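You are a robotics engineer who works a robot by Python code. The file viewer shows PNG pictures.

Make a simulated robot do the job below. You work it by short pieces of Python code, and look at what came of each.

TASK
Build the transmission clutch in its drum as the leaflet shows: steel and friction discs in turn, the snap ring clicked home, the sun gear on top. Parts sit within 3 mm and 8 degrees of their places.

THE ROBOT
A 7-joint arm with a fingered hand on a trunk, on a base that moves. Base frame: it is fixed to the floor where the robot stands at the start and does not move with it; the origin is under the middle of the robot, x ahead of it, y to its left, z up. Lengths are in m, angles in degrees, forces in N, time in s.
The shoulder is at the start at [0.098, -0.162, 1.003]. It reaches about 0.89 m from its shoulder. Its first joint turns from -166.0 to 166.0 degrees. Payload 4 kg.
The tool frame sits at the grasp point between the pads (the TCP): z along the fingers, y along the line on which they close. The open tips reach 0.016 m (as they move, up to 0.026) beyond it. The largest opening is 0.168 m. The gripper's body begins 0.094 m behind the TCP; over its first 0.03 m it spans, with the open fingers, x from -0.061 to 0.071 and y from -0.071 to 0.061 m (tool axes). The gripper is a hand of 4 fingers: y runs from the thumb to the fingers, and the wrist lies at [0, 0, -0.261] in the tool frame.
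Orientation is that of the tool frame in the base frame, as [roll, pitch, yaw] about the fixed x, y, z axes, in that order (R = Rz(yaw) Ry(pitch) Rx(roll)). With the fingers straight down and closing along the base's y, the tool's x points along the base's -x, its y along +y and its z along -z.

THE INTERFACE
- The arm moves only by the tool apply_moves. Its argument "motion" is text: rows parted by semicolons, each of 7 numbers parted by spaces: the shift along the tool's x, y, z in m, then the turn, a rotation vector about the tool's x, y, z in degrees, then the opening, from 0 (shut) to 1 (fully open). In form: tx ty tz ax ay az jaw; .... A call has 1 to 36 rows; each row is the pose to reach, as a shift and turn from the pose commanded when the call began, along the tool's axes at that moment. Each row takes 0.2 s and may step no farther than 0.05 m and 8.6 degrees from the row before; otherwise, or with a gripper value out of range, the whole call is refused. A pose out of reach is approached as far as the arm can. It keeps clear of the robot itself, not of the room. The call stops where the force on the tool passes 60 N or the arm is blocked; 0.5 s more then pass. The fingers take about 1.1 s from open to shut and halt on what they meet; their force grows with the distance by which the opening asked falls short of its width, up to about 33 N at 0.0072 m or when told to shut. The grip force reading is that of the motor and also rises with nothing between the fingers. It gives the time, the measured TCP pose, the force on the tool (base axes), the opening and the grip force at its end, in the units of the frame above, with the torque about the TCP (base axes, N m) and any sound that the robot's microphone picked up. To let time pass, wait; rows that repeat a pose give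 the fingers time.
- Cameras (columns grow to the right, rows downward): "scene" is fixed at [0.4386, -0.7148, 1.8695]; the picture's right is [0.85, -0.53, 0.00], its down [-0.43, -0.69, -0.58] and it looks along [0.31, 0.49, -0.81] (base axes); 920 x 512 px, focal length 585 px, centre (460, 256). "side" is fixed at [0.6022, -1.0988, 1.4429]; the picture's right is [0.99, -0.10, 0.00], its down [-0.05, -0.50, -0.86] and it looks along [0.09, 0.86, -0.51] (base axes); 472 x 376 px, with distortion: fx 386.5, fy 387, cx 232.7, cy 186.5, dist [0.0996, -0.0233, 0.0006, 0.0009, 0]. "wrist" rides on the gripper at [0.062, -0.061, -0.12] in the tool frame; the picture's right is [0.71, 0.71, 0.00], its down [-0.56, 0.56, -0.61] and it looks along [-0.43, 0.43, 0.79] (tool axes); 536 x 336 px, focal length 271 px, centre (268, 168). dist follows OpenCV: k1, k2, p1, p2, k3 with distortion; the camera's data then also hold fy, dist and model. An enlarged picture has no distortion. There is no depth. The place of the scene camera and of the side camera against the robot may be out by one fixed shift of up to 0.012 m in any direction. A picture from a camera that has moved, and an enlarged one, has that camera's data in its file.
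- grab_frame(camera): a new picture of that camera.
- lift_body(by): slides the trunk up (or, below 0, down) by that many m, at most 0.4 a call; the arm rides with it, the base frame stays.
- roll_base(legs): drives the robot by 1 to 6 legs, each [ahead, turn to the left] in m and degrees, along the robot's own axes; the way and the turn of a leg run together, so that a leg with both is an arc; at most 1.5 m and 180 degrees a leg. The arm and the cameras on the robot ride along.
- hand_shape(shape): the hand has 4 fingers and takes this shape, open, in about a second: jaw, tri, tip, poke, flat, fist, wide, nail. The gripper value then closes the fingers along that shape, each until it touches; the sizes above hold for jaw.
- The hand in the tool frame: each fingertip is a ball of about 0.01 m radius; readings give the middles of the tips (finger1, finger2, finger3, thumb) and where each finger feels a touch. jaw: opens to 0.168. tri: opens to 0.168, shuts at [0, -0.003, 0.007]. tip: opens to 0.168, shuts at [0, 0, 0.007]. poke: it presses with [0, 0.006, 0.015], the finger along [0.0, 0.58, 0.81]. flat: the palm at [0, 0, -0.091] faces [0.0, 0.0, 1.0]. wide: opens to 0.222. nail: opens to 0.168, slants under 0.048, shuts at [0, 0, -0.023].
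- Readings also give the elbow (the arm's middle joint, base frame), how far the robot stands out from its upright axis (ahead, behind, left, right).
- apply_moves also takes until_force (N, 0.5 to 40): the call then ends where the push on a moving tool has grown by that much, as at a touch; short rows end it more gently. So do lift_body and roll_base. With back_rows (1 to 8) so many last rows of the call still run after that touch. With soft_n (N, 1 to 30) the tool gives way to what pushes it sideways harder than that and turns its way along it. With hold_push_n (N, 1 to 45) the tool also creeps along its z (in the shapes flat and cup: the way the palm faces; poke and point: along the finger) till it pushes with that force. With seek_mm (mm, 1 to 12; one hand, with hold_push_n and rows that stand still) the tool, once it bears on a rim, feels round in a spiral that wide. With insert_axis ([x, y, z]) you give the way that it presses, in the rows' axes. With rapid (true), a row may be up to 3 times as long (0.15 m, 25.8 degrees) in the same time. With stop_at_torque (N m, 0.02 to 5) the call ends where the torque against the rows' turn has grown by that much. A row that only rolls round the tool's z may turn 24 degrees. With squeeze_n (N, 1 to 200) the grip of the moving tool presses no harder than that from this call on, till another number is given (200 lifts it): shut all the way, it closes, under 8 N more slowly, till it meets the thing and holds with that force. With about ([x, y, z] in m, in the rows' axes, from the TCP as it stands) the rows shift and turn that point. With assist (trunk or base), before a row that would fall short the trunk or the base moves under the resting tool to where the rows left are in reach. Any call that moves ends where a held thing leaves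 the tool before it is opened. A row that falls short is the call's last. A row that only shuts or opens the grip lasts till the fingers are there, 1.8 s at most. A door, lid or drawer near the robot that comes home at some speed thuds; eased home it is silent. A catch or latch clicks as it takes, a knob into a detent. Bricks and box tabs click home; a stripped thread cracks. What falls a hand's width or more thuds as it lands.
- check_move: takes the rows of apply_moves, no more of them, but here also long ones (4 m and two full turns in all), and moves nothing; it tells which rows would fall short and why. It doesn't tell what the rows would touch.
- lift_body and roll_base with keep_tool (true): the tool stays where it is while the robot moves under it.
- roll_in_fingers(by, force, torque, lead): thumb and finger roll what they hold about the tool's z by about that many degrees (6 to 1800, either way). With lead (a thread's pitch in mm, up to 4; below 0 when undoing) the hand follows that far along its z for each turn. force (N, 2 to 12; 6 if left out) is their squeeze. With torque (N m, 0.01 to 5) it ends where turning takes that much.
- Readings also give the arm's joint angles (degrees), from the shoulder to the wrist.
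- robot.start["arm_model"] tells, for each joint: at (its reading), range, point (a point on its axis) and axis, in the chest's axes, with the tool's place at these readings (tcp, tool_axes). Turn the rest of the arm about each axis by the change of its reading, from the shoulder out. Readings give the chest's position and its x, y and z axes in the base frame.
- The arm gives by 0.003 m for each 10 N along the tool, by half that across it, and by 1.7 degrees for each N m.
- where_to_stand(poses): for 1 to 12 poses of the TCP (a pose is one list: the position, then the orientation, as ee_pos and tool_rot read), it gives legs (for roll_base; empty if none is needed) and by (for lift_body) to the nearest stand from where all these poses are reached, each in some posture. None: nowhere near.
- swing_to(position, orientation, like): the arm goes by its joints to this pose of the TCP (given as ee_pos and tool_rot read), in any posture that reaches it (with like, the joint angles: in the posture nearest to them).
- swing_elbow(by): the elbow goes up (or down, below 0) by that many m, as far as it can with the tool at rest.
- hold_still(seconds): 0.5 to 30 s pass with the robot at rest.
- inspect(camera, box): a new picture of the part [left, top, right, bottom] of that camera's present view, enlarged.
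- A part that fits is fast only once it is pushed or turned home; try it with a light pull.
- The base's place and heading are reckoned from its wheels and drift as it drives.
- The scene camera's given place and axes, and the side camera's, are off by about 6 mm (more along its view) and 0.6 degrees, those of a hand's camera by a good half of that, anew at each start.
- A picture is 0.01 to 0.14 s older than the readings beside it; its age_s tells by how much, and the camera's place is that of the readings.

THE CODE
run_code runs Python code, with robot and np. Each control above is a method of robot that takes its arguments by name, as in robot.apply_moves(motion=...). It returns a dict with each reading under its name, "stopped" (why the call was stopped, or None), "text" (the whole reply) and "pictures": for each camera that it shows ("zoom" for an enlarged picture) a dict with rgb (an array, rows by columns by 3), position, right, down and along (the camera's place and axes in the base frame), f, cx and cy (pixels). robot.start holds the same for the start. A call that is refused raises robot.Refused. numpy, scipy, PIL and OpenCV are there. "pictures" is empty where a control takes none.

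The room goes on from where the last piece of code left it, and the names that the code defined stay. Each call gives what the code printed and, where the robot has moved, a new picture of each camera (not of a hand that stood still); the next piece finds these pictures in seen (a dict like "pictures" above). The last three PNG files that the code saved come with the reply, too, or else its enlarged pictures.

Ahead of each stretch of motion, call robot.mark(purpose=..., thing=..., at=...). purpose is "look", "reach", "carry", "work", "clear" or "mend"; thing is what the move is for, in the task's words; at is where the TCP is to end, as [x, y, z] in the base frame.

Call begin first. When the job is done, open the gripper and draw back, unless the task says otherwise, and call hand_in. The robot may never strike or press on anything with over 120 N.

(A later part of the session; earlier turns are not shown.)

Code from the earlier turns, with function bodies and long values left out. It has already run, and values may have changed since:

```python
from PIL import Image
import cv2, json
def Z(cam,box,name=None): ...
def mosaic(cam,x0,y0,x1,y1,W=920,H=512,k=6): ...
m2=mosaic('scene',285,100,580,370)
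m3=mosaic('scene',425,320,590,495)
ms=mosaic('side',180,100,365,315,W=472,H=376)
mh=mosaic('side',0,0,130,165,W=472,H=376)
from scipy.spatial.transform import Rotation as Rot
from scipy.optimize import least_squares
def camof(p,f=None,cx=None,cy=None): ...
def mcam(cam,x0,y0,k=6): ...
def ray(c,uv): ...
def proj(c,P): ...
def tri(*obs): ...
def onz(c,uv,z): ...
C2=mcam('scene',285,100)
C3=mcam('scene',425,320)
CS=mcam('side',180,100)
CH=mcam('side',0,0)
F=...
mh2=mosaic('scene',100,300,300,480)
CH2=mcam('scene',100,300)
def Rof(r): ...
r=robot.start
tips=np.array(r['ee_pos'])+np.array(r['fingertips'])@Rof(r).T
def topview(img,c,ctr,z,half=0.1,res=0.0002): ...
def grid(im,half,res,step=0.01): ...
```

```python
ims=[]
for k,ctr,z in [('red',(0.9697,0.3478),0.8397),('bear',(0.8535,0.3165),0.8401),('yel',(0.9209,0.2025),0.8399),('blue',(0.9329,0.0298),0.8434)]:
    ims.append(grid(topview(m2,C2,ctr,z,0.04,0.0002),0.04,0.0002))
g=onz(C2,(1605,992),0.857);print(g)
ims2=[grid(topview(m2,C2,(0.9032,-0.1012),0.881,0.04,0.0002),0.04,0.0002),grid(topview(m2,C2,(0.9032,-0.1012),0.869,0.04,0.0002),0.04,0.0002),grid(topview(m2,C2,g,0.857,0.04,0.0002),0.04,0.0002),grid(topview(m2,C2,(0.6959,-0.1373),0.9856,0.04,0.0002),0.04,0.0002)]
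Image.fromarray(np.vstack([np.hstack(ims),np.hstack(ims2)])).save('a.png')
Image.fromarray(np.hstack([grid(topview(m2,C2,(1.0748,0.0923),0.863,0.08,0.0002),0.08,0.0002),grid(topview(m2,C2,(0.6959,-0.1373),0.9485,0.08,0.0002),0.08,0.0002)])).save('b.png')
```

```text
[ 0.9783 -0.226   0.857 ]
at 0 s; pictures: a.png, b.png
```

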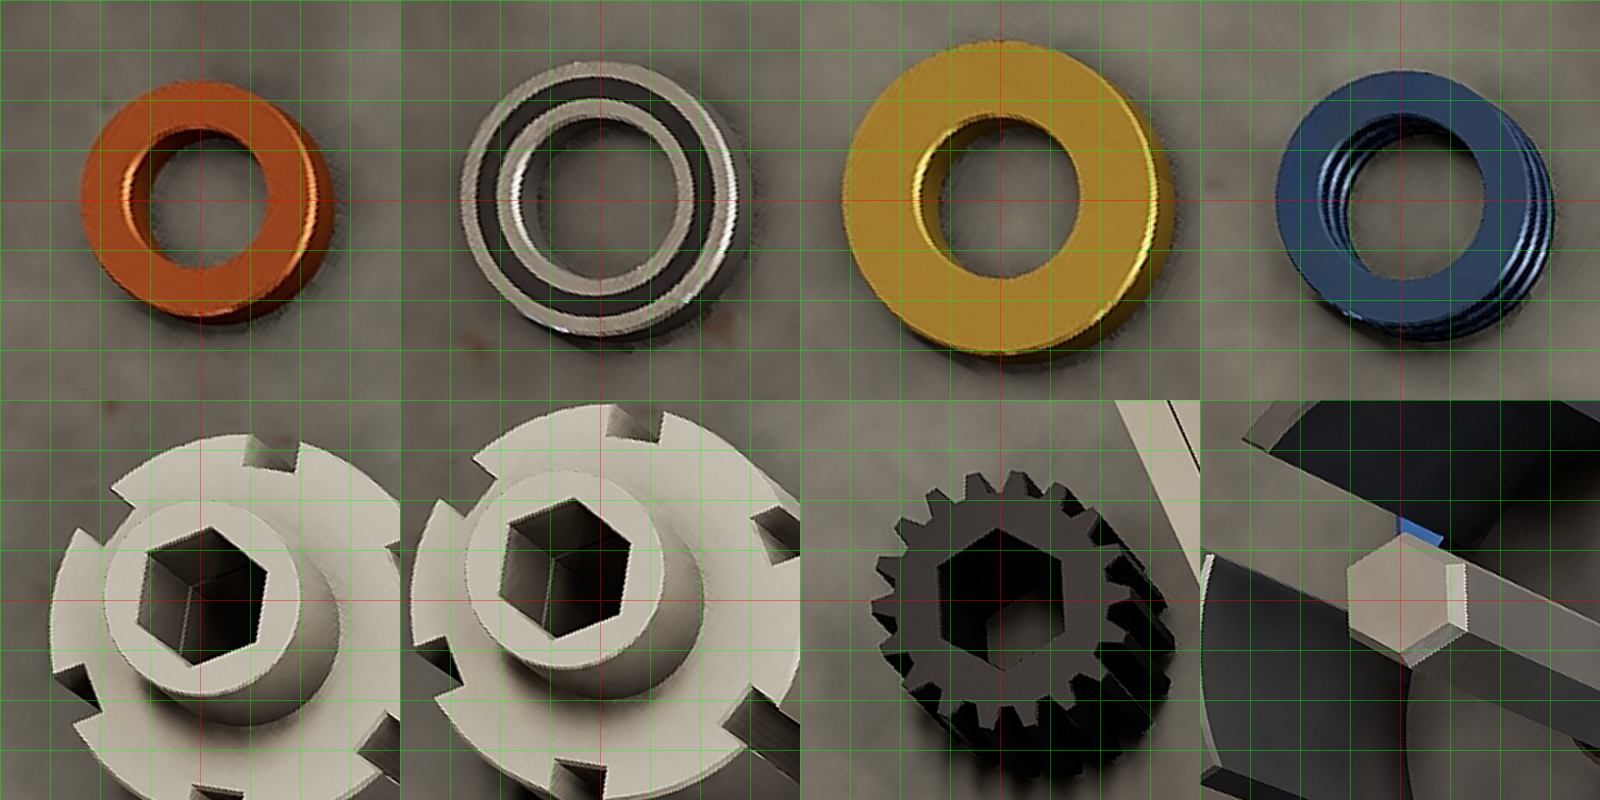

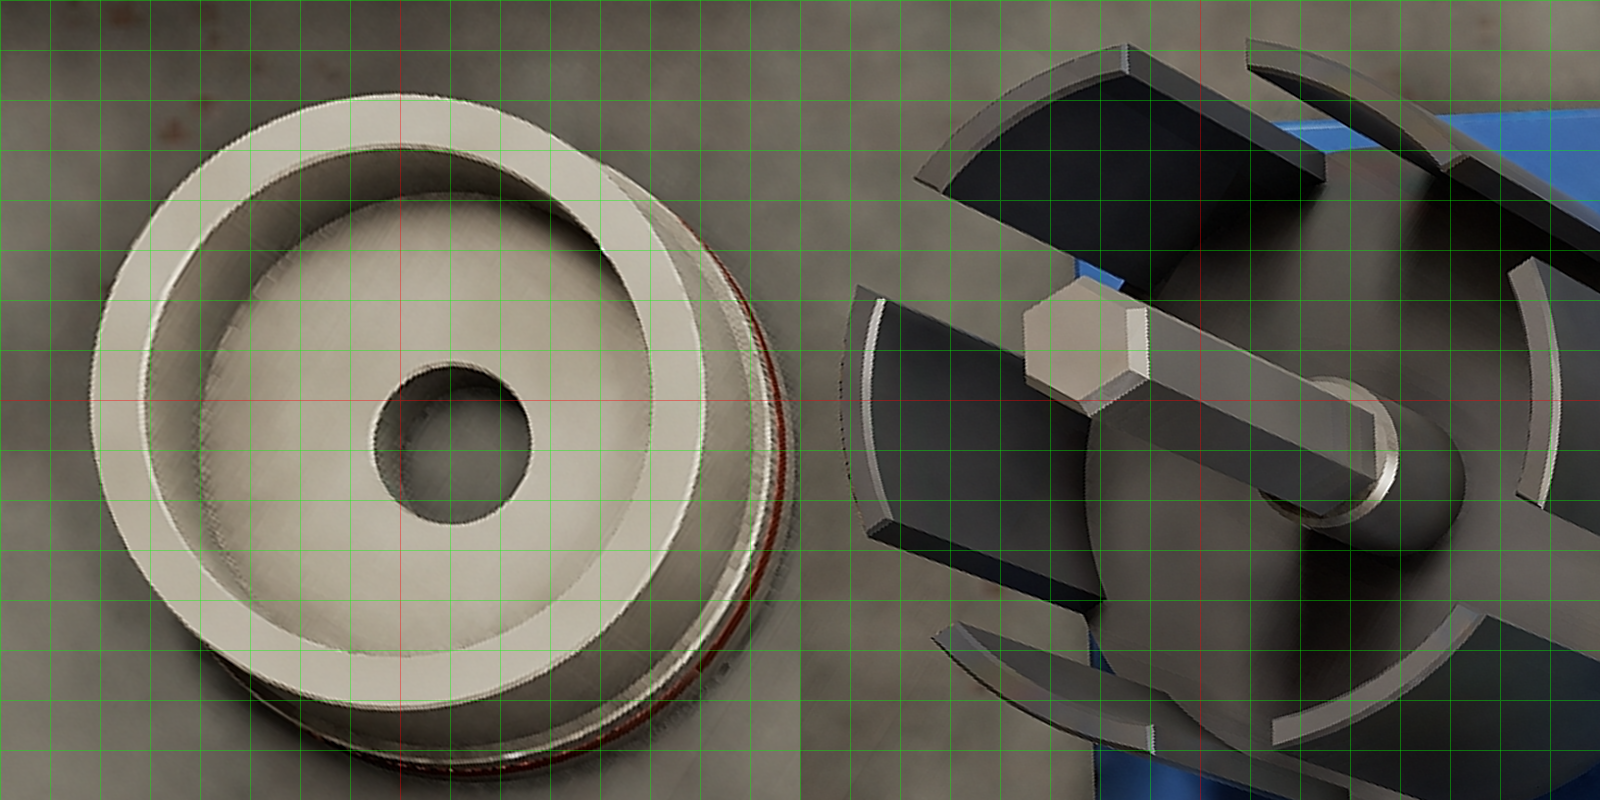

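```python
CSc=camof(robot.start['pictures']['scene']); 
for uv in [(229,154),(330,324),(453,511),(451,60),(848,410)]: print('table',onz(CSc,uv,0.836))
# base corner
pz=robot.inspect(camera='side',box=[0,260,140,376])['pictures']['zoom']; Image.fromarray(pz['rgb']).save('a.png'); CZ1=camof(pz)
pz=robot.inspect(camera='scene',box=[100,230,520,512])['pictures']['zoom']; Image.fromarray(pz['rgb']).save('b.png'); CZ2=camof(pz)
# racks
print('rackF',tri((C3,(538,930)),(CS,(308,1118))),tri((C3,(842,712)),(CS,(623,1086))),tri((C3,(520,968)),(CS,(300,1200))))
print('rackS',tri((C2,(655,740)),(CS,(361,347))),tri((C2,(669,797)),(CS,(368,405))))
print('steel tabs',tri((C2,(289,796)),(CS,(116,270))),tri((C2,(678,601)),(CS,(398,254))),tri((C2,(590,542)),(CS,(346,169))),tri((C2,(540,542)),(CS,(313,153))))
print('dark tabs',tri((C2,(80,505)),(CS,(97,163))),tri((C2,(166,331)),(CS,(175,56))),tri((C2,(313,265)),(CS,(276,52))))
```

```text
table [0.516 0.482 0.836]
table [ 0.5242 -0.0911  0.836 ]
table [ 0.5469 -0.5218  0.836 ]
table [1.1819 0.5087 0.836 ]
table [ 1.2493 -0.7611  0.836 ]
rackF (array([ 0.657, -0.537,  0.879]), array([0.0003, 0.0003])) (array([ 0.7643, -0.5344,  0.8803]), array([0.0004, 0.0004])) (array([ 0.6548, -0.5359,  0.84  ]), array([0.0008, 0.0008]))
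rackS (array([0.743 , 0.0346, 0.8799]), array([0.0006, 0.0006])) (array([0.7468, 0.0365, 0.8426]), array([0.0002, 0.0002]))
steel tabs (array([0.6114, 0.0432, 0.9281]), array([0.0005, 0.0005])) (array([0.7649, 0.0493, 0.9279]), array([0.0011, 0.0011])) (array([0.7353, 0.0474, 0.9789]), array([0.0004, 0.0004])) (array([0.7179, 0.0483, 0.9883]), array([0.0005, 0.0005]))
dark tabs (array([0.6049, 0.2101, 0.9231]), array([0.001, 0.001])) (array([0.6527, 0.2072, 0.9886]), array([0.0003, 0.0003])) (array([0.7118, 0.2113, 0.9874]), array([0.0003, 0.0003]))
at 0 s; pictures: a.png, b.png
```

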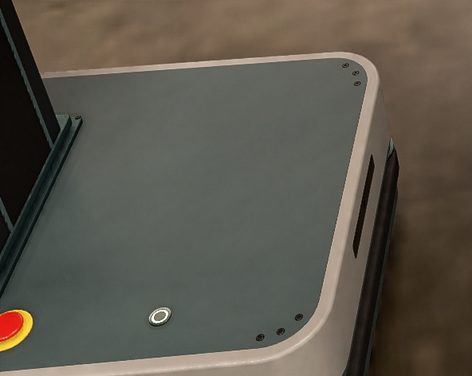

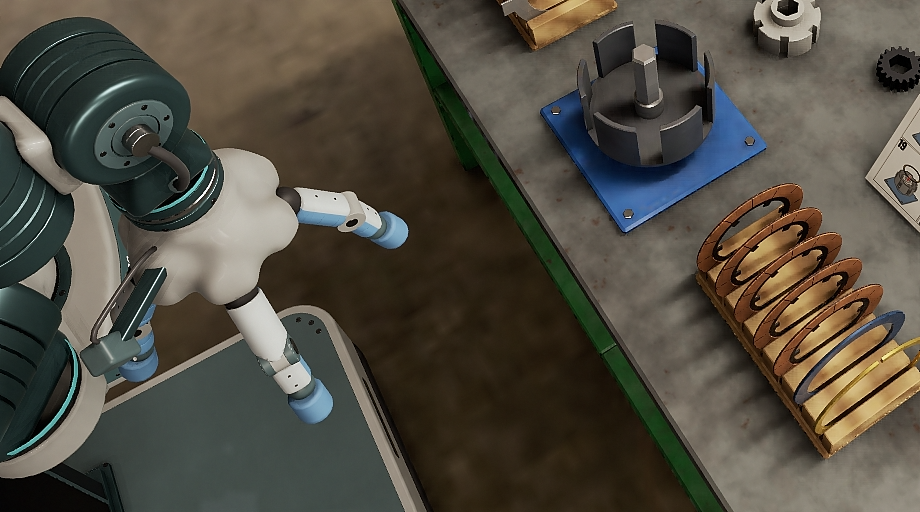

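```python
print('base corner',tri((CZ2,(311,323)),(CZ1,(355,73))))
P,_=tri((CZ2,(311,323)),(CZ1,(355,73))); print(onz(CZ1,(280,331),P[2]),onz(CZ1,(362,200),P[2]))
AM=robot.start['arm_model']
q0=np.array(AM['at']);PT=np.array(AM['point']);AX=np.array(AM['axis']);RG=np.array(AM['range'])
def fk(q,pts=False):
    R=np.eye(3);t=np.zeros(3);L=[]
    for i in range(7):
        L.append(R@PT[i]+t)
        Ri=Rot.from_rotvec(AX[i]/np.linalg.norm(AX[i])*np.radians(q[i]-q0[i])).as_matrix()
        t=t+R@(PT[i]-Ri@PT[i]);R=R@Ri
    p=R@np.array(AM['tcp'])+t;Rt=R@np.array(AM['tool_axes']).T
    return (p,Rt,np.array(L)) if pts else (p,Rt)
def ik(p,R,qi,w=0.0005):
    def f(q):
        a,b=fk(q)
        return np.r_[(a-p)*10,Rot.from_matrix(b@R.T).as_rotvec(),(q-qi)*w*0.1]
    s=least_squares(f,np.clip(qi,RG[:,0]+3.1,RG[:,1]-3.1),bounds=(RG[:,0]+3,RG[:,1]-3))
    a,b=fk(s.x)
    return s.x,np.linalg.norm(a-p),np.degrees(np.linalg.norm(Rot.from_matrix(b@R.T).as_rotvec()))
def Rdown(yaw): return Rot.from_euler('z',yaw,degrees=True).as_matrix()@np.diag([-1.,1,-1])
def pose(p,R): return list(map(float,p))+list(map(float,Rot.from_matrix(R).as_euler('xyz',degrees=True)))
off=np.array([0.007,0.014,-0.012])
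pts={'pist':(1.075,0.092,0.87),'red':(0.97,0.348,0.855),'bear':(0.8535,0.3165,0.855),'gear':(0.978,-0.226,0.86),'drum':(0.696,-0.137,1.02),'drum2':(0.696,-0.137,0.91)}
for k,v in pts.items():
    print(k,robot.where_to_stand(poses=[pose(np.array(v)+off,Rdown(0))])['text'])
print(robot.where_to_stand(poses=[pose(np.array(v)+off,Rdown(0)) for v in pts.values()])['text'])
```

```text
base corner (array([0.2121, 0.1548, 0.2758]), array([0.0002, 0.0002]))
[ 0.198  -0.2154  0.2758] [ 0.254  -0.0526  0.2758]
pist legs: [[0.0, 42.3], [1.115, 0.0], [0.0, -42.3]]
by: 0.0
red legs: [[0.0, 59.0], [0.8746, 0.0], [0.0, -59.0]]
by: 0.0
bear legs: [[0.0, 36.9], [0.375, 0.0], [0.0, -21.9]]
by: 0.0
gear legs: [[0.0, -14.0], [0.3092, 0.0], [0.0, 44.0]]
by: 0.0
drum legs: [[0.225, 0.0]]
by: 0.0
drum2 legs: [[0.15, 0.0]]
by: 0.0
legs: [[0.375, 0.0], [0.0, 90.0]]
by: 0.0
at 0 s; pictures: scene, wrist, side
```

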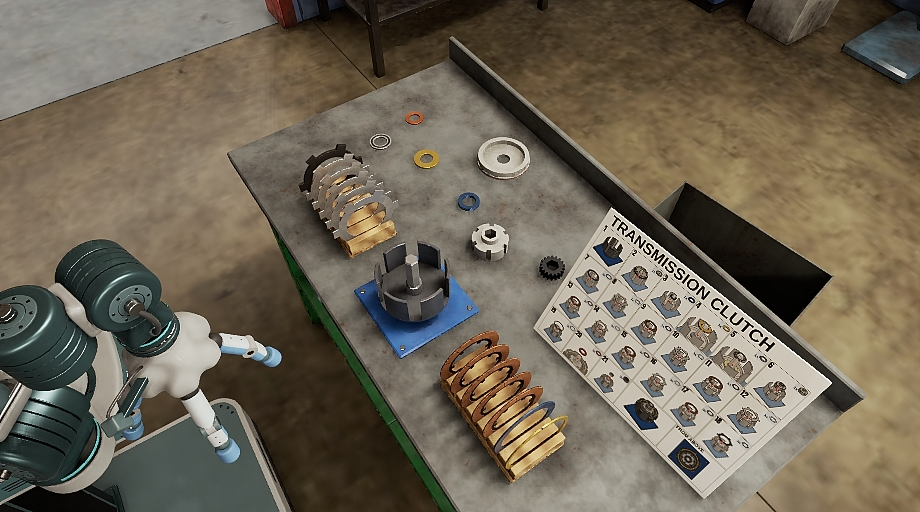

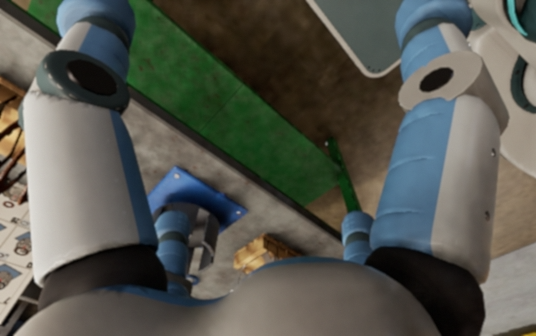

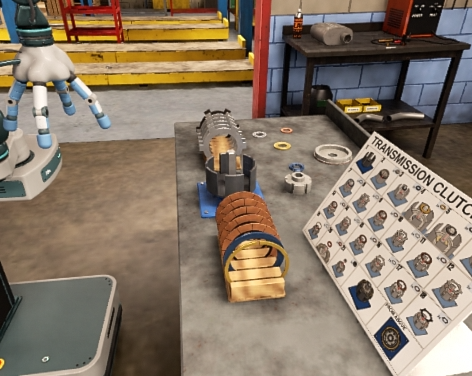

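```python
pz=robot.inspect(camera='wrist',box=[120,0,420,290])['pictures']['zoom']; 
im=(255*(pz['rgb']/255.)**0.6).astype(np.uint8); Image.fromarray(im).resize((1072,672)).save('a.png'); CW0=camof(pz)
pz=robot.inspect(camera='scene',box=[0,220,280,512])['pictures']['zoom']; Image.fromarray(pz['rgb']).save('b.png')
chest0=np.array(robot.start['chest position'])
rng=np.random.default_rng(0)
def reach(P,R,base,cz,n=12,verbose=False):
    Rb=Rot.from_euler('z',base[2],degrees=True).as_matrix()
    p=Rb.T@(np.array(P)-[base[0],base[1],cz]);Rr=Rb.T@R
    out=[]
    for i in range(n):
        qi=q0 if i==0 else rng.uniform(RG[:,0],RG[:,1])*0.7
        q,e,a=ik(p,Rr,qi)
        out.append((e+a*0.002,q))
    out.sort(key=lambda t:t[0]); return out
for cz in [1.105,1.05,1.0,0.95]:
    o=reach(np.array(pts['pist'])+off,Rdown(0),(0.25,0,0),cz); print(cz,o[0])
```

```text
1.105 (np.float64(0.030869356189284616), array([ -7.783 ,  -0.0375,  81.3313,  14.9585,   0.0082,  72.1941, -82.1873]))
1.05 (np.float64(0.0326275702442869), array([ -7.7801,  -0.0377,  75.7731,  14.9583,  -0.0041,  77.0588, -82.1768]))
1.0 (np.float64(0.036582250435217005), array([ -7.7907,  -0.0252,  70.7815,  14.9648,   0.0041,  80.5494, -82.1879]))
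0.95 (np.float64(0.042709226331799126), array([ -7.7846,  -0.0311,  65.8655,  14.9554,  -0.0034,  83.1767, -82.179 ]))
at 0 s; pictures: a.png, b.png
```

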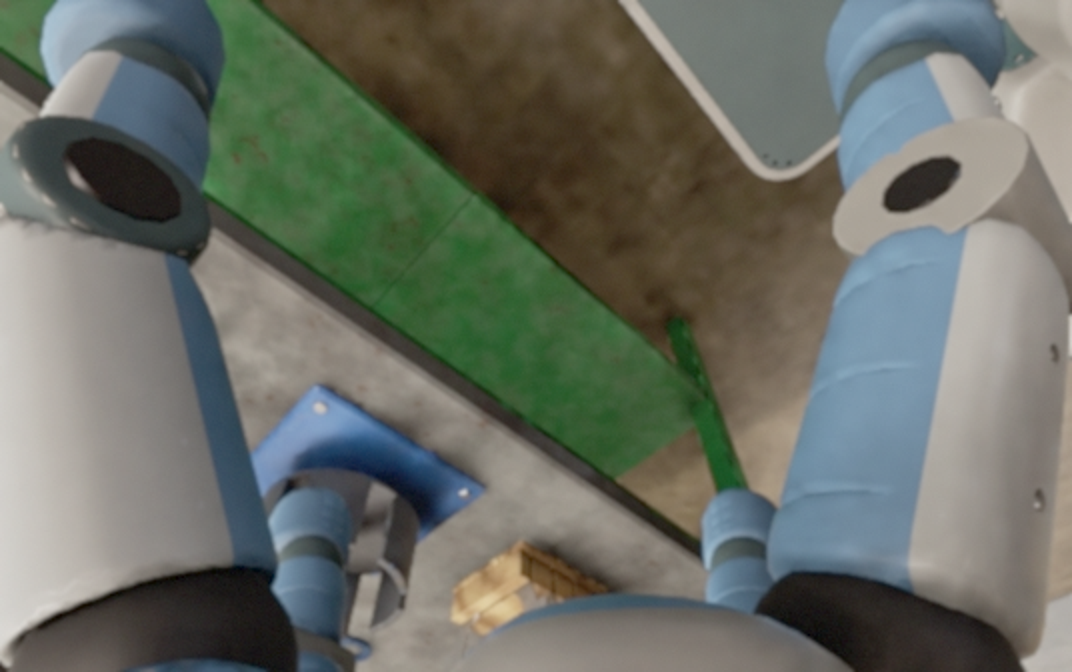

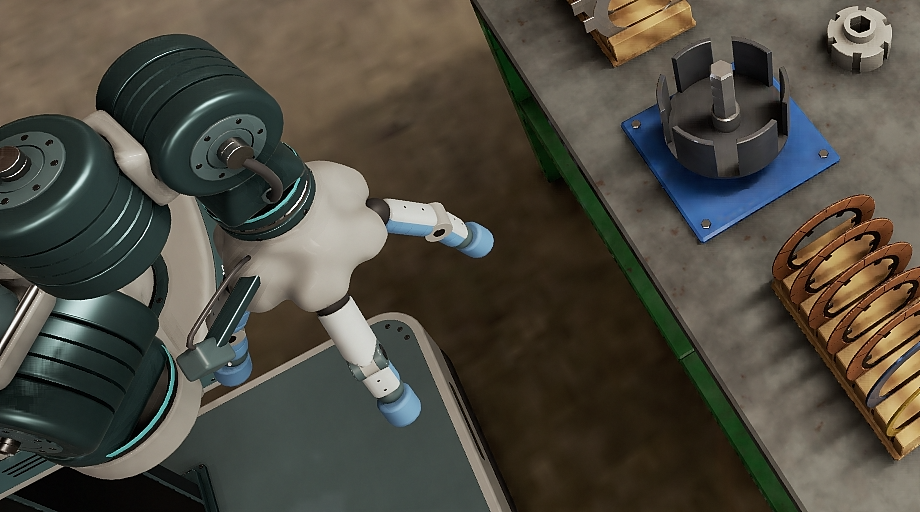

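```python
CZ3=camof(pz)
print('foot',onz(CW0,(340,160),0),onz(CZ3,(553,182),0))
for z in [0.15,0.2,0.25,0.3,0.35]:
    print(z,onz(CW0,(130,2),z),onz(CW0,(238,97),z),onz(CW0,(348,197),z),'| scene',onz(CZ3,(693,352),z),onz(CZ3,(775,510),z)if 0 else '',onz(CZ3,(680,358),z))
print(tri((CW0,(238,97)),(CZ3,(680,358))))
print('table edge wrist',onz(CW0,(110,102),0.825),onz(CW0,(345,270),0.825))
print('base', onz(CW0,(312,0),0.27),onz(CW0,(372,82),0.27),onz(CW0,(415,72),0.27))
print('bolts',onz(CW0,(160,204),0.835),onz(CW0,(231,246.5),0.835))
```

```text
foot [0.5564 0.4593 0.    ] [0.5489 0.4425 0.    ]
0.15 [ 0.6309 -0.5232  0.15  ] [ 0.6187 -0.1022  0.15  ] [0.611  0.5447 0.15  ] | scene [ 0.6064 -0.0846  0.15  ]  [ 0.5825 -0.0819  0.15  ]
0.2 [ 0.6139 -0.514   0.2   ] [ 0.6022 -0.1123  0.2   ] [0.5949 0.5049 0.2   ] | scene [ 0.6015 -0.1029  0.2   ]  [ 0.5784 -0.1003  0.2   ]
0.25 [ 0.5969 -0.5049  0.25  ] [ 0.5857 -0.1224  0.25  ] [0.5788 0.4652 0.25  ] | scene [ 0.5966 -0.1212  0.25  ]  [ 0.5742 -0.1188  0.25  ]
0.3 [ 0.5799 -0.4957  0.3   ] [ 0.5693 -0.1326  0.3   ] [0.5626 0.4254 0.3   ] | scene [ 0.5917 -0.1396  0.3   ]  [ 0.57   -0.1372  0.3   ]
0.35 [ 0.5628 -0.4866  0.35  ] [ 0.5528 -0.1427  0.35  ] [0.5465 0.3857 0.35  ] | scene [ 0.5869 -0.1579  0.35  ]  [ 0.5658 -0.1556  0.35  ]
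(array([ 0.5718, -0.1317,  0.2893]), array([0.0016, 0.0016]))
table edge wrist [ 0.5255 -0.3581  0.825 ] [0.512  0.1617 0.825 ]
base [ 0.2456 -0.1632  0.27  ] [0.2537 0.1326 0.27  ] [0.1456 0.1986 0.27  ]
bolts [ 0.6226 -0.2109  0.835 ] [ 0.6166 -0.0581  0.835 ]
at 0 s; pictures: none, as the robot has not moved
```

```python
from scipy.spatial.transform import Slerp
class St: pass
S=St(); S.r=robot.start; S.p=np.array(S.r['ee_pos'],float); S.R=Rof(S.r); S.j=1.0; S.log=[]
def Rx(a): return Rot.from_euler('x',a,degrees=True).as_matrix()
def Ry(a): return Rot.from_euler('y',a,degrees=True).as_matrix()
def Rz(a): return Rot.from_euler('z',a,degrees=True).as_matrix()
def rowtxt(rows):
    out=[]
    for p,R,j in rows:
        t=S.R.T@(np.array(p)-S.p); a=Rot.from_matrix(S.R.T@R).as_rotvec(degrees=True)
        out.append(' '.join('%.5f'%v for v in t)+' '+' '.join('%.3f'%v for v in a)+' %.4f'%j)
    return '; '.join(out)
def check(rows): return robot.check_move(motion=rowtxt(rows))['text']
for d in [0.70,0.72,0.735,0.75]:
    for tilt in [0,6]:
        R=Ry(-tilt)@Rdown(0)
        print(d,tilt,check([((0.45,-0.1,1.05),Rdown(0),1),((0.06+d,0.0,0.87),R,1)]).replace('\n',' | '))
```

```text
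0.7 0 every row is in reach | fingertips at the last pose, as now bent (base frame): [[0.667, 0.001, 0.862], [0.76, 0.094, 0.862], [0.853, 0.001, 0.862], [0.76, -0.092, 0.862]]
0.7 6 every row is in reach | fingertips at the last pose, as now bent (base frame): [[0.668, 0.001, 0.853], [0.761, 0.094, 0.862], [0.853, 0.001, 0.872], [0.761, -0.092, 0.862]]
0.72 0 would fall short: row 2 (row 2: the arm can't take that pose from this posture; short by 0.004 m and 0.0 degrees; no clear posture reaches the last pose from here; it does with the base 0.1 m ahead and 0.0 to the left; it does with the tool turned by [11.0, -11.0, 0.0] degrees about the base axes; with assist the robot looks for a place from which the rows are in reach) | fingertips at the last pose, as now bent (base frame): [[0.687, 0.001, 0.862], [0.78, 0.094, 0.862], [0.873, 0.001, 0.862], [0.78, -0.092, 0.862]]
0.72 6 every row is in reach | fingertips at the last pose, as now bent (base frame): [[0.688, 0.001, 0.853], [0.781, 0.094, 0.862], [0.873, 0.001, 0.872], [0.781, -0.092, 0.862]]
0.735 0 would fall short: row 2 (row 2: the arm can't take that pose from this posture; short by 0.023 m and 0.0 degrees; no clear posture reaches the last pose from here; it does with the base 0.1 m ahead and 0.0 to the left; it does with the tool turned by [11.0, -11.0, 0.0] degrees about the base axes; with assist the robot looks for a place from which the rows are in reach) | fingertips at the last pose, as now bent (base frame): [[0.702, 0.001, 0.862], [0.795, 0.094, 0.862], [0.888, 0.001, 0.862], [0.795, -0.092, 0.862]]
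0.735 6 every row is in reach | fingertips at the last pose, as now bent (base frame): [[0.703, 0.001, 0.853], [0.796, 0.094, 0.862], [0.888, 0.001, 0.872], [0.796, -0.092, 0.862]]
0.75 0 would fall short: row 2 (row 2: the arm can't take that pose from this posture; short by 0.041 m and 0.0 degrees; no clear posture reaches the last pose from here; it does with the base 0.1 m ahead and 0.0 to the left; it does with the tool turned by [11.0, -11.0, 0.0] degrees about the base axes; with assist the robot looks for a place from which the rows are in reach) | fingertips at the last pose, as now bent (base frame): [[0.717, 0.001, 0.862], [0.81, 0.094, 0.862], [0.903, 0.001, 0.862], [0.81, -0.092, 0.862]]
0.75 6 would fall short: row 2 (row 2: the arm can't take that pose from this posture; short by 0.009 m and 0.0 degrees; no clear posture reaches the last pose from here; it does with the base 0.1 m ahead and 0.0 to the left; it does with the tool turned by [11.0, -11.0, 1.0] degrees about the base axes; with assist the robot looks for a place from which the rows are in reach) | fingertips at the last pose, as now bent (base frame): [[0.718, 0.001, 0.853], [0.811, 0.094, 0.862], [0.903, 0.001, 0.872], [0.811, -0.092, 0.862]]
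at 0 s; pictures: scene, wrist, side
```

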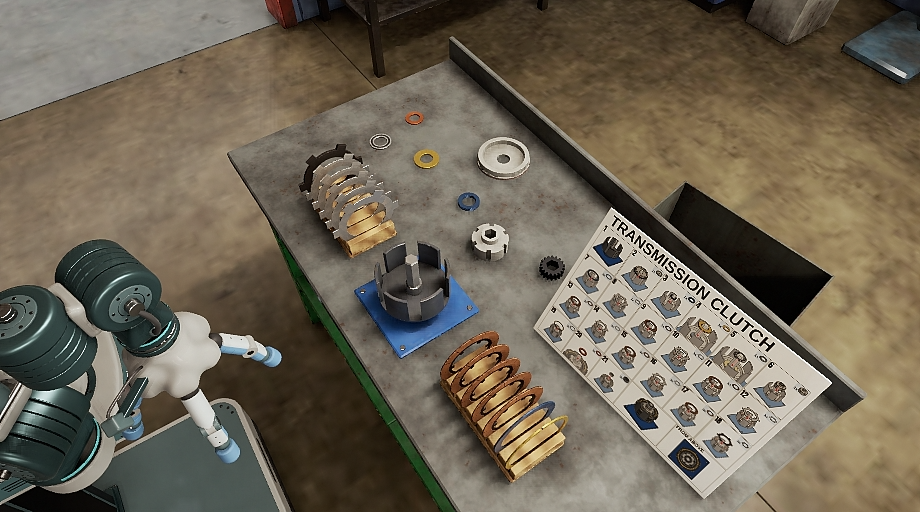

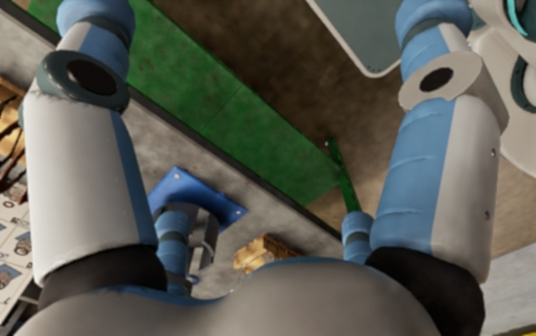

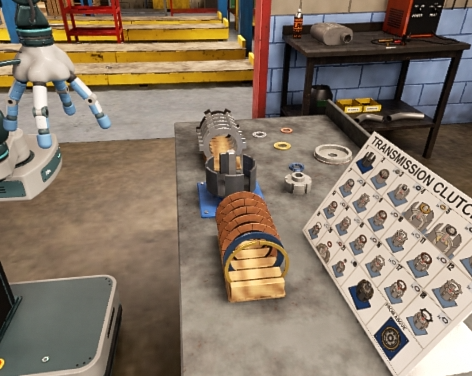

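```python
from scipy.ndimage import gaussian_filter1d
D0=np.diag([-1.,1,-1])
def RR(a,b=0,c=0): return Rz(a)@Rx(b)@Ry(c)@D0
def abc(R):
    return Rot.from_matrix(R@D0).as_euler('ZXY',degrees=True)
def brief(r):
    ks=['clock','ee_pos','tool_rot','wrist_force','ft_torque','gripper_width','grip_force','joint angles','robot x, y, heading','stopped']
    print(' | '.join('%s %s'%(k,r.get(k)) for k in ks))
    known=set(robot.start.keys())
    ex={k:v for k,v in r.items() if k not in known}
    if ex: print('  extra',ex)
def sync(r):
    S.r=r; S.p=np.array(r['ee_pos'],float); S.R=Rof(r)
robot.mark(purpose='reach',thing='piston',at=[0.61,-0.18,1.122])
r=robot.roll_base(legs=[[0.148,27.0],[0.146,-25.0]])
print(r['text']); sync(r)
pz=robot.inspect(camera='side',box=[60,230,240,376])['pictures']['zoom']; Image.fromarray(pz['rgb']).save('a.png')
```

```text
clock: 3.2
ee_pos: [0.6102, -0.1819, 1.122]
tool_rot: [-179.9, 0.0, -178.4]
wrist_force: [0.2, -0.1, 0.5]
ft_torque: [-0.03, -0.01, 0.0]
gripper_width: 0.1681
grip_force: 0.1
shape: jaw
fingertips: [[0.0931, -0.0005, 0.0073], [-0.0005, 0.0929, 0.0073], [-0.0928, -0.0002, 0.0075], [-0.0005, -0.0934, 0.0072]]
joint angles: [76.9, -37.7, -10.9, 100.9, -58.7, 90.0, -70.5]
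elbow: [0.372, -0.0793, 1.3462]
trunk travel left (down, up): [-0.567, 0.023]
robot x, y, heading: [0.276, 0.0714, 1.4]
stands out: [0.426, 0.255, 0.267, 0.366]
chest position: [0.2814, 0.0721, 1.0833]
chest axes: [[0.9996, 0.029, -0.0001], [-0.029, 0.9996, 0.0001], [0.0001, -0.0001, 1.0]]
at 3 s; pictures: scene, wrist, side, a.png
```

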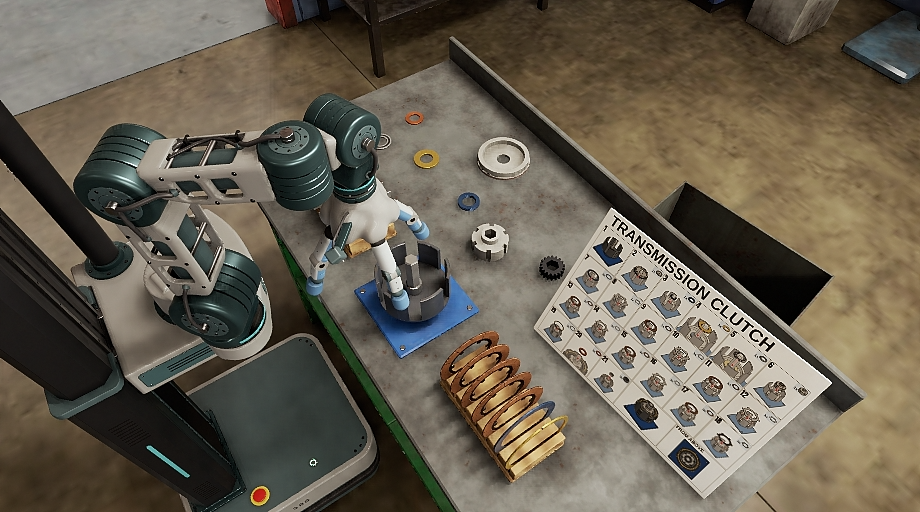

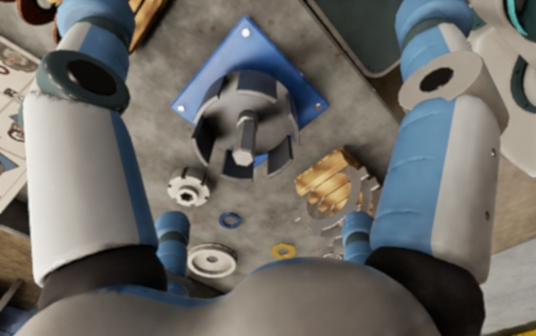

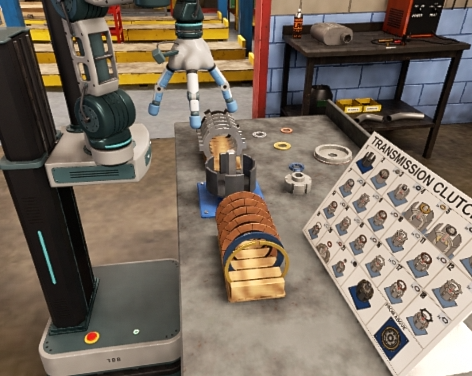

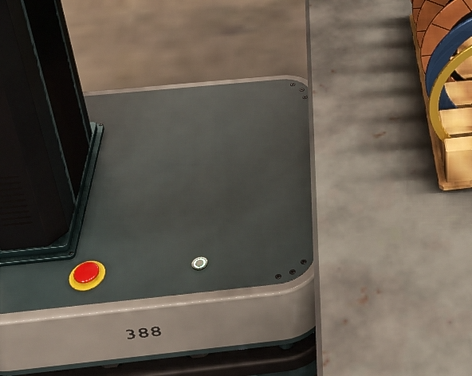

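```python
def wmosaic(x0,y0,x1,y1,k=6,cam='wrist'):
    W,H={'wrist':(536,336),'scene':(920,512),'side':(472,376)}[cam]
    base=robot.start['pictures'][cam]
    w=W/k;h=H/k
    out=np.zeros((int((y1-y0)*k),int((x1-x0)*k),3),np.uint8)
    y=y0
    while y<y1:
        x=x0
        while x<x1:
            xx=max(0,min(x-1,W-w));yy=max(0,min(y-1,H-h))
            p=robot.inspect(camera=cam,box=[xx,yy,xx+w,yy+h])['pictures']['zoom']
            s=p['f']/base['f'];a=k/s
            M=np.array([[a,0,(base['cx']-p['cx']/s-x0)*k+0.5*a-0.5],[0,a,(base['cy']-p['cy']/s-y0)*k+0.5*a-0.5]])
            im=cv2.warpAffine(p['rgb'],M,(out.shape[1],out.shape[0]),flags=cv2.INTER_CUBIC)
            m=cv2.warpAffine(np.ones(p['rgb'].shape[:2],np.uint8),M,(out.shape[1],out.shape[0]),flags=cv2.INTER_NEAREST)
            m=cv2.erode(m,np.ones((3,3),np.uint8))>0
            out[m]=im[m]
            x+=w-3
        y+=h-3
    c=camof(p,base['f']*k,(base['cx']-x0)*k,(base['cy']-y0)*k)
    c['tp']=np.array(S.r['ee_pos']);c['tR']=Rof(S.r);c['cam']=cam
    return out,c
w1,W1=wmosaic(155,5,390,290)
Image.fromarray(w1).save('a.png')
print(W1)
print(W1['tR'].T@(W1['pos']-W1['tp']), W1['tR'].T@W1['R'])
print(robot.hold_still.__doc__)
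```

```text
{'pos': array([ 0.5507, -0.2438,  1.2431]), 'R': array([[-0.7262,  0.5423,  0.4225],
       [ 0.6875,  0.5726,  0.4466],
       [ 0.0002,  0.6148, -0.7887]]), 'f': 1627.8000000000002, 'cx': 678.0, 'cy': 978.0, 'tp': array([ 0.6102, -0.1819,  1.122 ]), 'tR': array([[-0.9996, -0.0279,  0.    ],
       [-0.0279,  0.9996, -0.0017],
       [ 0.    , -0.0017, -1.    ]]), 'cam': 'wrist'}
[ 0.0612 -0.0604 -0.121 ] [[ 0.7067 -0.5581 -0.4348]
 [ 0.7075  0.5562  0.436 ]
 [-0.0015 -0.6158  0.7879]]
None
at 3 s; pictures: a.png
```

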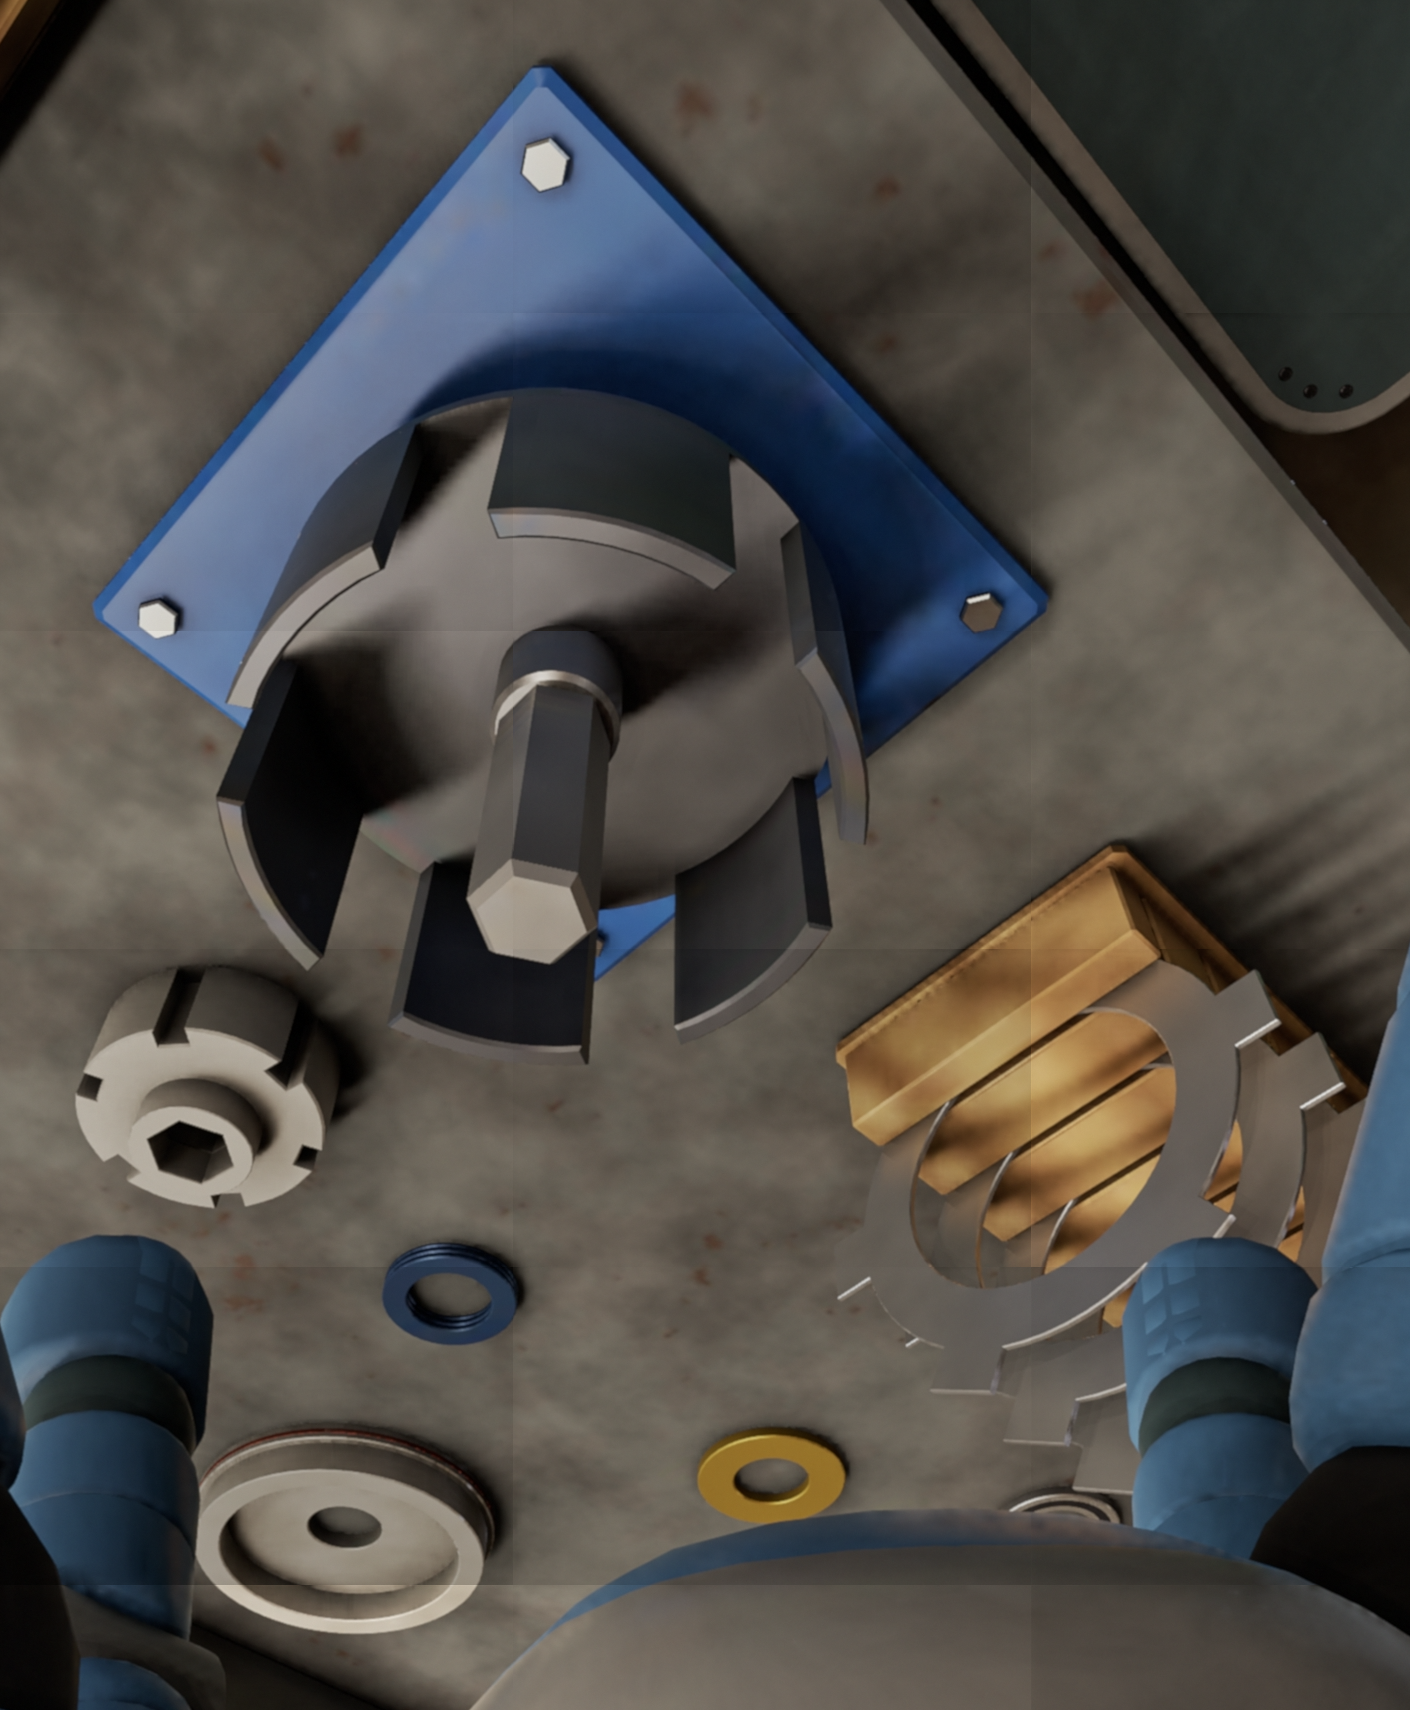

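```python
HE_p=np.array([0.0615,-0.061,-0.1205]); 
_a=np.radians(37.87)
HE_R=np.array([[0.70711,0.70711,0],[-0.70711*np.cos(_a),0.70711*np.cos(_a),-np.sin(_a)],[-0.70711*np.sin(_a),0.70711*np.sin(_a),np.cos(_a)]]).T
for c in (CW0,W1): c['cam']='wrist'
for c in (C2,C3,CH2): c['cam']='scene'
for c in (CS,CH): c['cam']='side'
OBS=[]
def add(c,d):
    for k,uv in d.items(): OBS.append((c,k,np.array(uv,float)+0.5))
add(C2,{k:v[0] for k,v in F.items()}); add(CS,{k:v[1] for k,v in F.items()})
add(C2,{'b3':(1108,1245),'tabL':(289,796),'tabR':(678,601),'rkS':(655,740)}); add(CS,{'tabL':(116,270),'tabR':(398,254),'rkS':(361,347)})
add(C3,{'gap':(697,655),'rk1':(538,930),'rk2':(842,712)}); add(CS,{'gap':(468,850),'rk1':(308,1118),'rk2':(623,1086)})
add(W1,{'b2':(545,165),'b1':(981,614),'b3':(157,619),'hex':(531,915),'hub':(190,1153),'blue':(449,1297),'yel':(771,1478),'pist':(339,1546),'tabL':(1278,1021),'tabR':(839,1298),'rkS':(854,1126)})
CAL={'scene':np.zeros(6),'side':np.zeros(6),'wrist':np.zeros(6)}
def corr(c,d=None,n=None):
    d=CAL[c['cam']] if d is None else d
    o=dict(c)
    if c['cam']=='wrist':
        o['pos']=c['pos']+c['R']@d[:3]; o['R']=c['R']@Rot.from_rotvec(d[3:]).as_matrix()
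        if n is not None:
            o['pos']=o['pos']+n[:3]; o['R']=Rot.from_rotvec(n[3:]).as_matrix()@o['R']
    else:
        o['pos']=c['pos']+d[:3]; o['R']=c['R']@Rot.from_rotvec(d[3:]).as_matrix()
    return o
LEVEL=[['b1','b2','b3'],['red','bear','yel'],['rk1','rk2','rkS'],['tabL','tabR']]
KNOWN=[]  # (name,axis,value,sigma)
PTS={}
def BA(verbose=True):
    names=sorted({k for _,k,_ in OBS}); names=[n for n in names if sum(1 for o in OBS if o[1]==n)>1]
    obs=[o for o in OBS if o[1] in names]
    views=[]; 
    for c,_,_ in obs:
        if c['cam']=='wrist' and not any(np.allclose(c['pos'],v) for v in views): views.append(c['pos'])
    vid=lambda c:[i for i,v in enumerate(views) if np.allclose(c['pos'],v)][0]
    P0=np.array([tri(*[(corr(c),uv) for c,k,uv in obs if k==n])[0] for n in names])
    x0=np.r_[CAL['scene'],CAL['side'],CAL['wrist'],np.zeros(3),np.zeros(6*len(views)),P0.ravel()]
    nv=21+6*len(views)
    groups={}
    for c,k,uv in obs: groups.setdefault(id(c),[c,[],[]]); groups[id(c)][1].append(names.index(k)); groups[id(c)][2].append(uv)
    def f(x):
        cal={'scene':x[:6],'side':x[6:12],'wrist':x[12:18]};sh=x[18:21];P=x[nv:].reshape(-1,3);res=[]
        for c,ii,uv in groups.values():
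            n=x[21+6*vid(c):27+6*vid(c)] if c['cam']=='wrist' else None
            res.append(((proj(corr(c,cal[c['cam']],n),P[ii])-np.array(uv))/(1.3 if c['cam']!='wrist' else 2.0)).ravel())
        for k in ('scene','side'): res+=[(cal[k][:3]-sh)/0.006,cal[k][3:]/0.008]
        res+=[sh/0.009,cal['wrist'][:3]/0.003,cal['wrist'][3:]/0.005]
        N=x[21:nv].reshape(-1,6); res+=[(N[:,:3]/0.0006).ravel(),(N[:,3:]/0.0012).ravel()]
        for g in LEVEL:
            z=np.array([P[names.index(n),2] for n in g if n in names]); res.append((z-z.mean())/0.0003)
        for n,ax,v,sg in KNOWN: res.append([(P[names.index(n),ax]-v)/sg])
        return np.concatenate(res)
    s=least_squares(f,x0,x_scale=0.001,loss='soft_l1',f_scale=2.0)
    x=s.x;CAL.update({'scene':x[:6],'side':x[6:12],'wrist':x[12:18]})
    cov=np.linalg.inv(s.jac.T@s.jac);sd=np.sqrt(np.diag(cov))
    for i,n in enumerate(names):
        PTS[n]=x[nv+3*i:nv+3*i+3]
        if verbose: print(n,PTS[n],'+-',sd[nv+3*i:nv+3*i+3])
    print('cost',s.cost,len(s.fun),CAL,'sd he',sd[12:18])
    return s
s=BA()
```

```text
b1 [ 0.6257 -0.0426  0.8294] +- [0.0036 0.0047 0.0056]
b2 [ 0.6315 -0.2035  0.8294] +- [0.0035 0.0036 0.0056]
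b3 [ 0.7923 -0.1978  0.8294] +- [0.0043 0.0038 0.0056]
bear [0.8729 0.3469 0.8188] +- [0.0057 0.0094 0.0063]
blue [0.9519 0.0516 0.8229] +- [0.0057 0.0059 0.006 ]
gap [ 0.7233 -0.5086  0.9572] +- [0.0038 0.0038 0.0047]
hex [ 0.7099 -0.1198  0.9693] +- [0.0037 0.0039 0.0045]
hub [ 0.921  -0.0827  0.8624] +- [0.0052 0.0046 0.0055]
leaf [ 0.8782 -0.3023  0.8185] +- [0.0048 0.0037 0.0059]
pist [1.0987 0.1189 0.8383] +- [0.0072 0.0068 0.0062]
red [0.9915 0.3781 0.8188] +- [0.0068 0.0099 0.0063]
rk1 [ 0.6684 -0.5255  0.8607] +- [0.0037 0.0039 0.0054]
rk2 [ 0.7777 -0.5228  0.8608] +- [0.0042 0.004  0.0054]
rkS [0.7585 0.0575 0.8607] +- [0.0042 0.0057 0.0054]
tabL [0.6246 0.0664 0.91  ] +- [0.0036 0.0056 0.0051]
tabR [0.7811 0.0719 0.91  ] +- [0.0044 0.0058 0.0051]
yel [0.9412 0.2294 0.8188] +- [0.006  0.0081 0.0062]
cost 19.82492408759601 126 {'scene': array([ 0.0079,  0.0045, -0.0045,  0.0039, -0.0011,  0.0042]), 'side': array([ 0.0109,  0.002 , -0.0099,  0.0013,  0.0014,  0.006 ]), 'wrist': array([ 0.0004, -0.0002, -0.001 , -0.0047, -0.0008, -0.0019])} sd he [0.0029 0.0029 0.003  0.0037 0.004  0.0037]
at 3 s; pictures: none, as the robot has not moved
```

```python
sb,CB=wmosaic(260,300,460,512,cam='scene',k=5)
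Image.fromarray((255*(sb/255.)**0.7).astype(np.uint8)).save('a.png')
print(S.r['pictures'].keys())
wb,WB=wmosaic(290,0,440,150,k=6)
Image.fromarray((255*(wb/255.)**0.7).astype(np.uint8)).save('b.png')
```

```text
dict_keys([])
at 3 s; pictures: a.png, b.png
```

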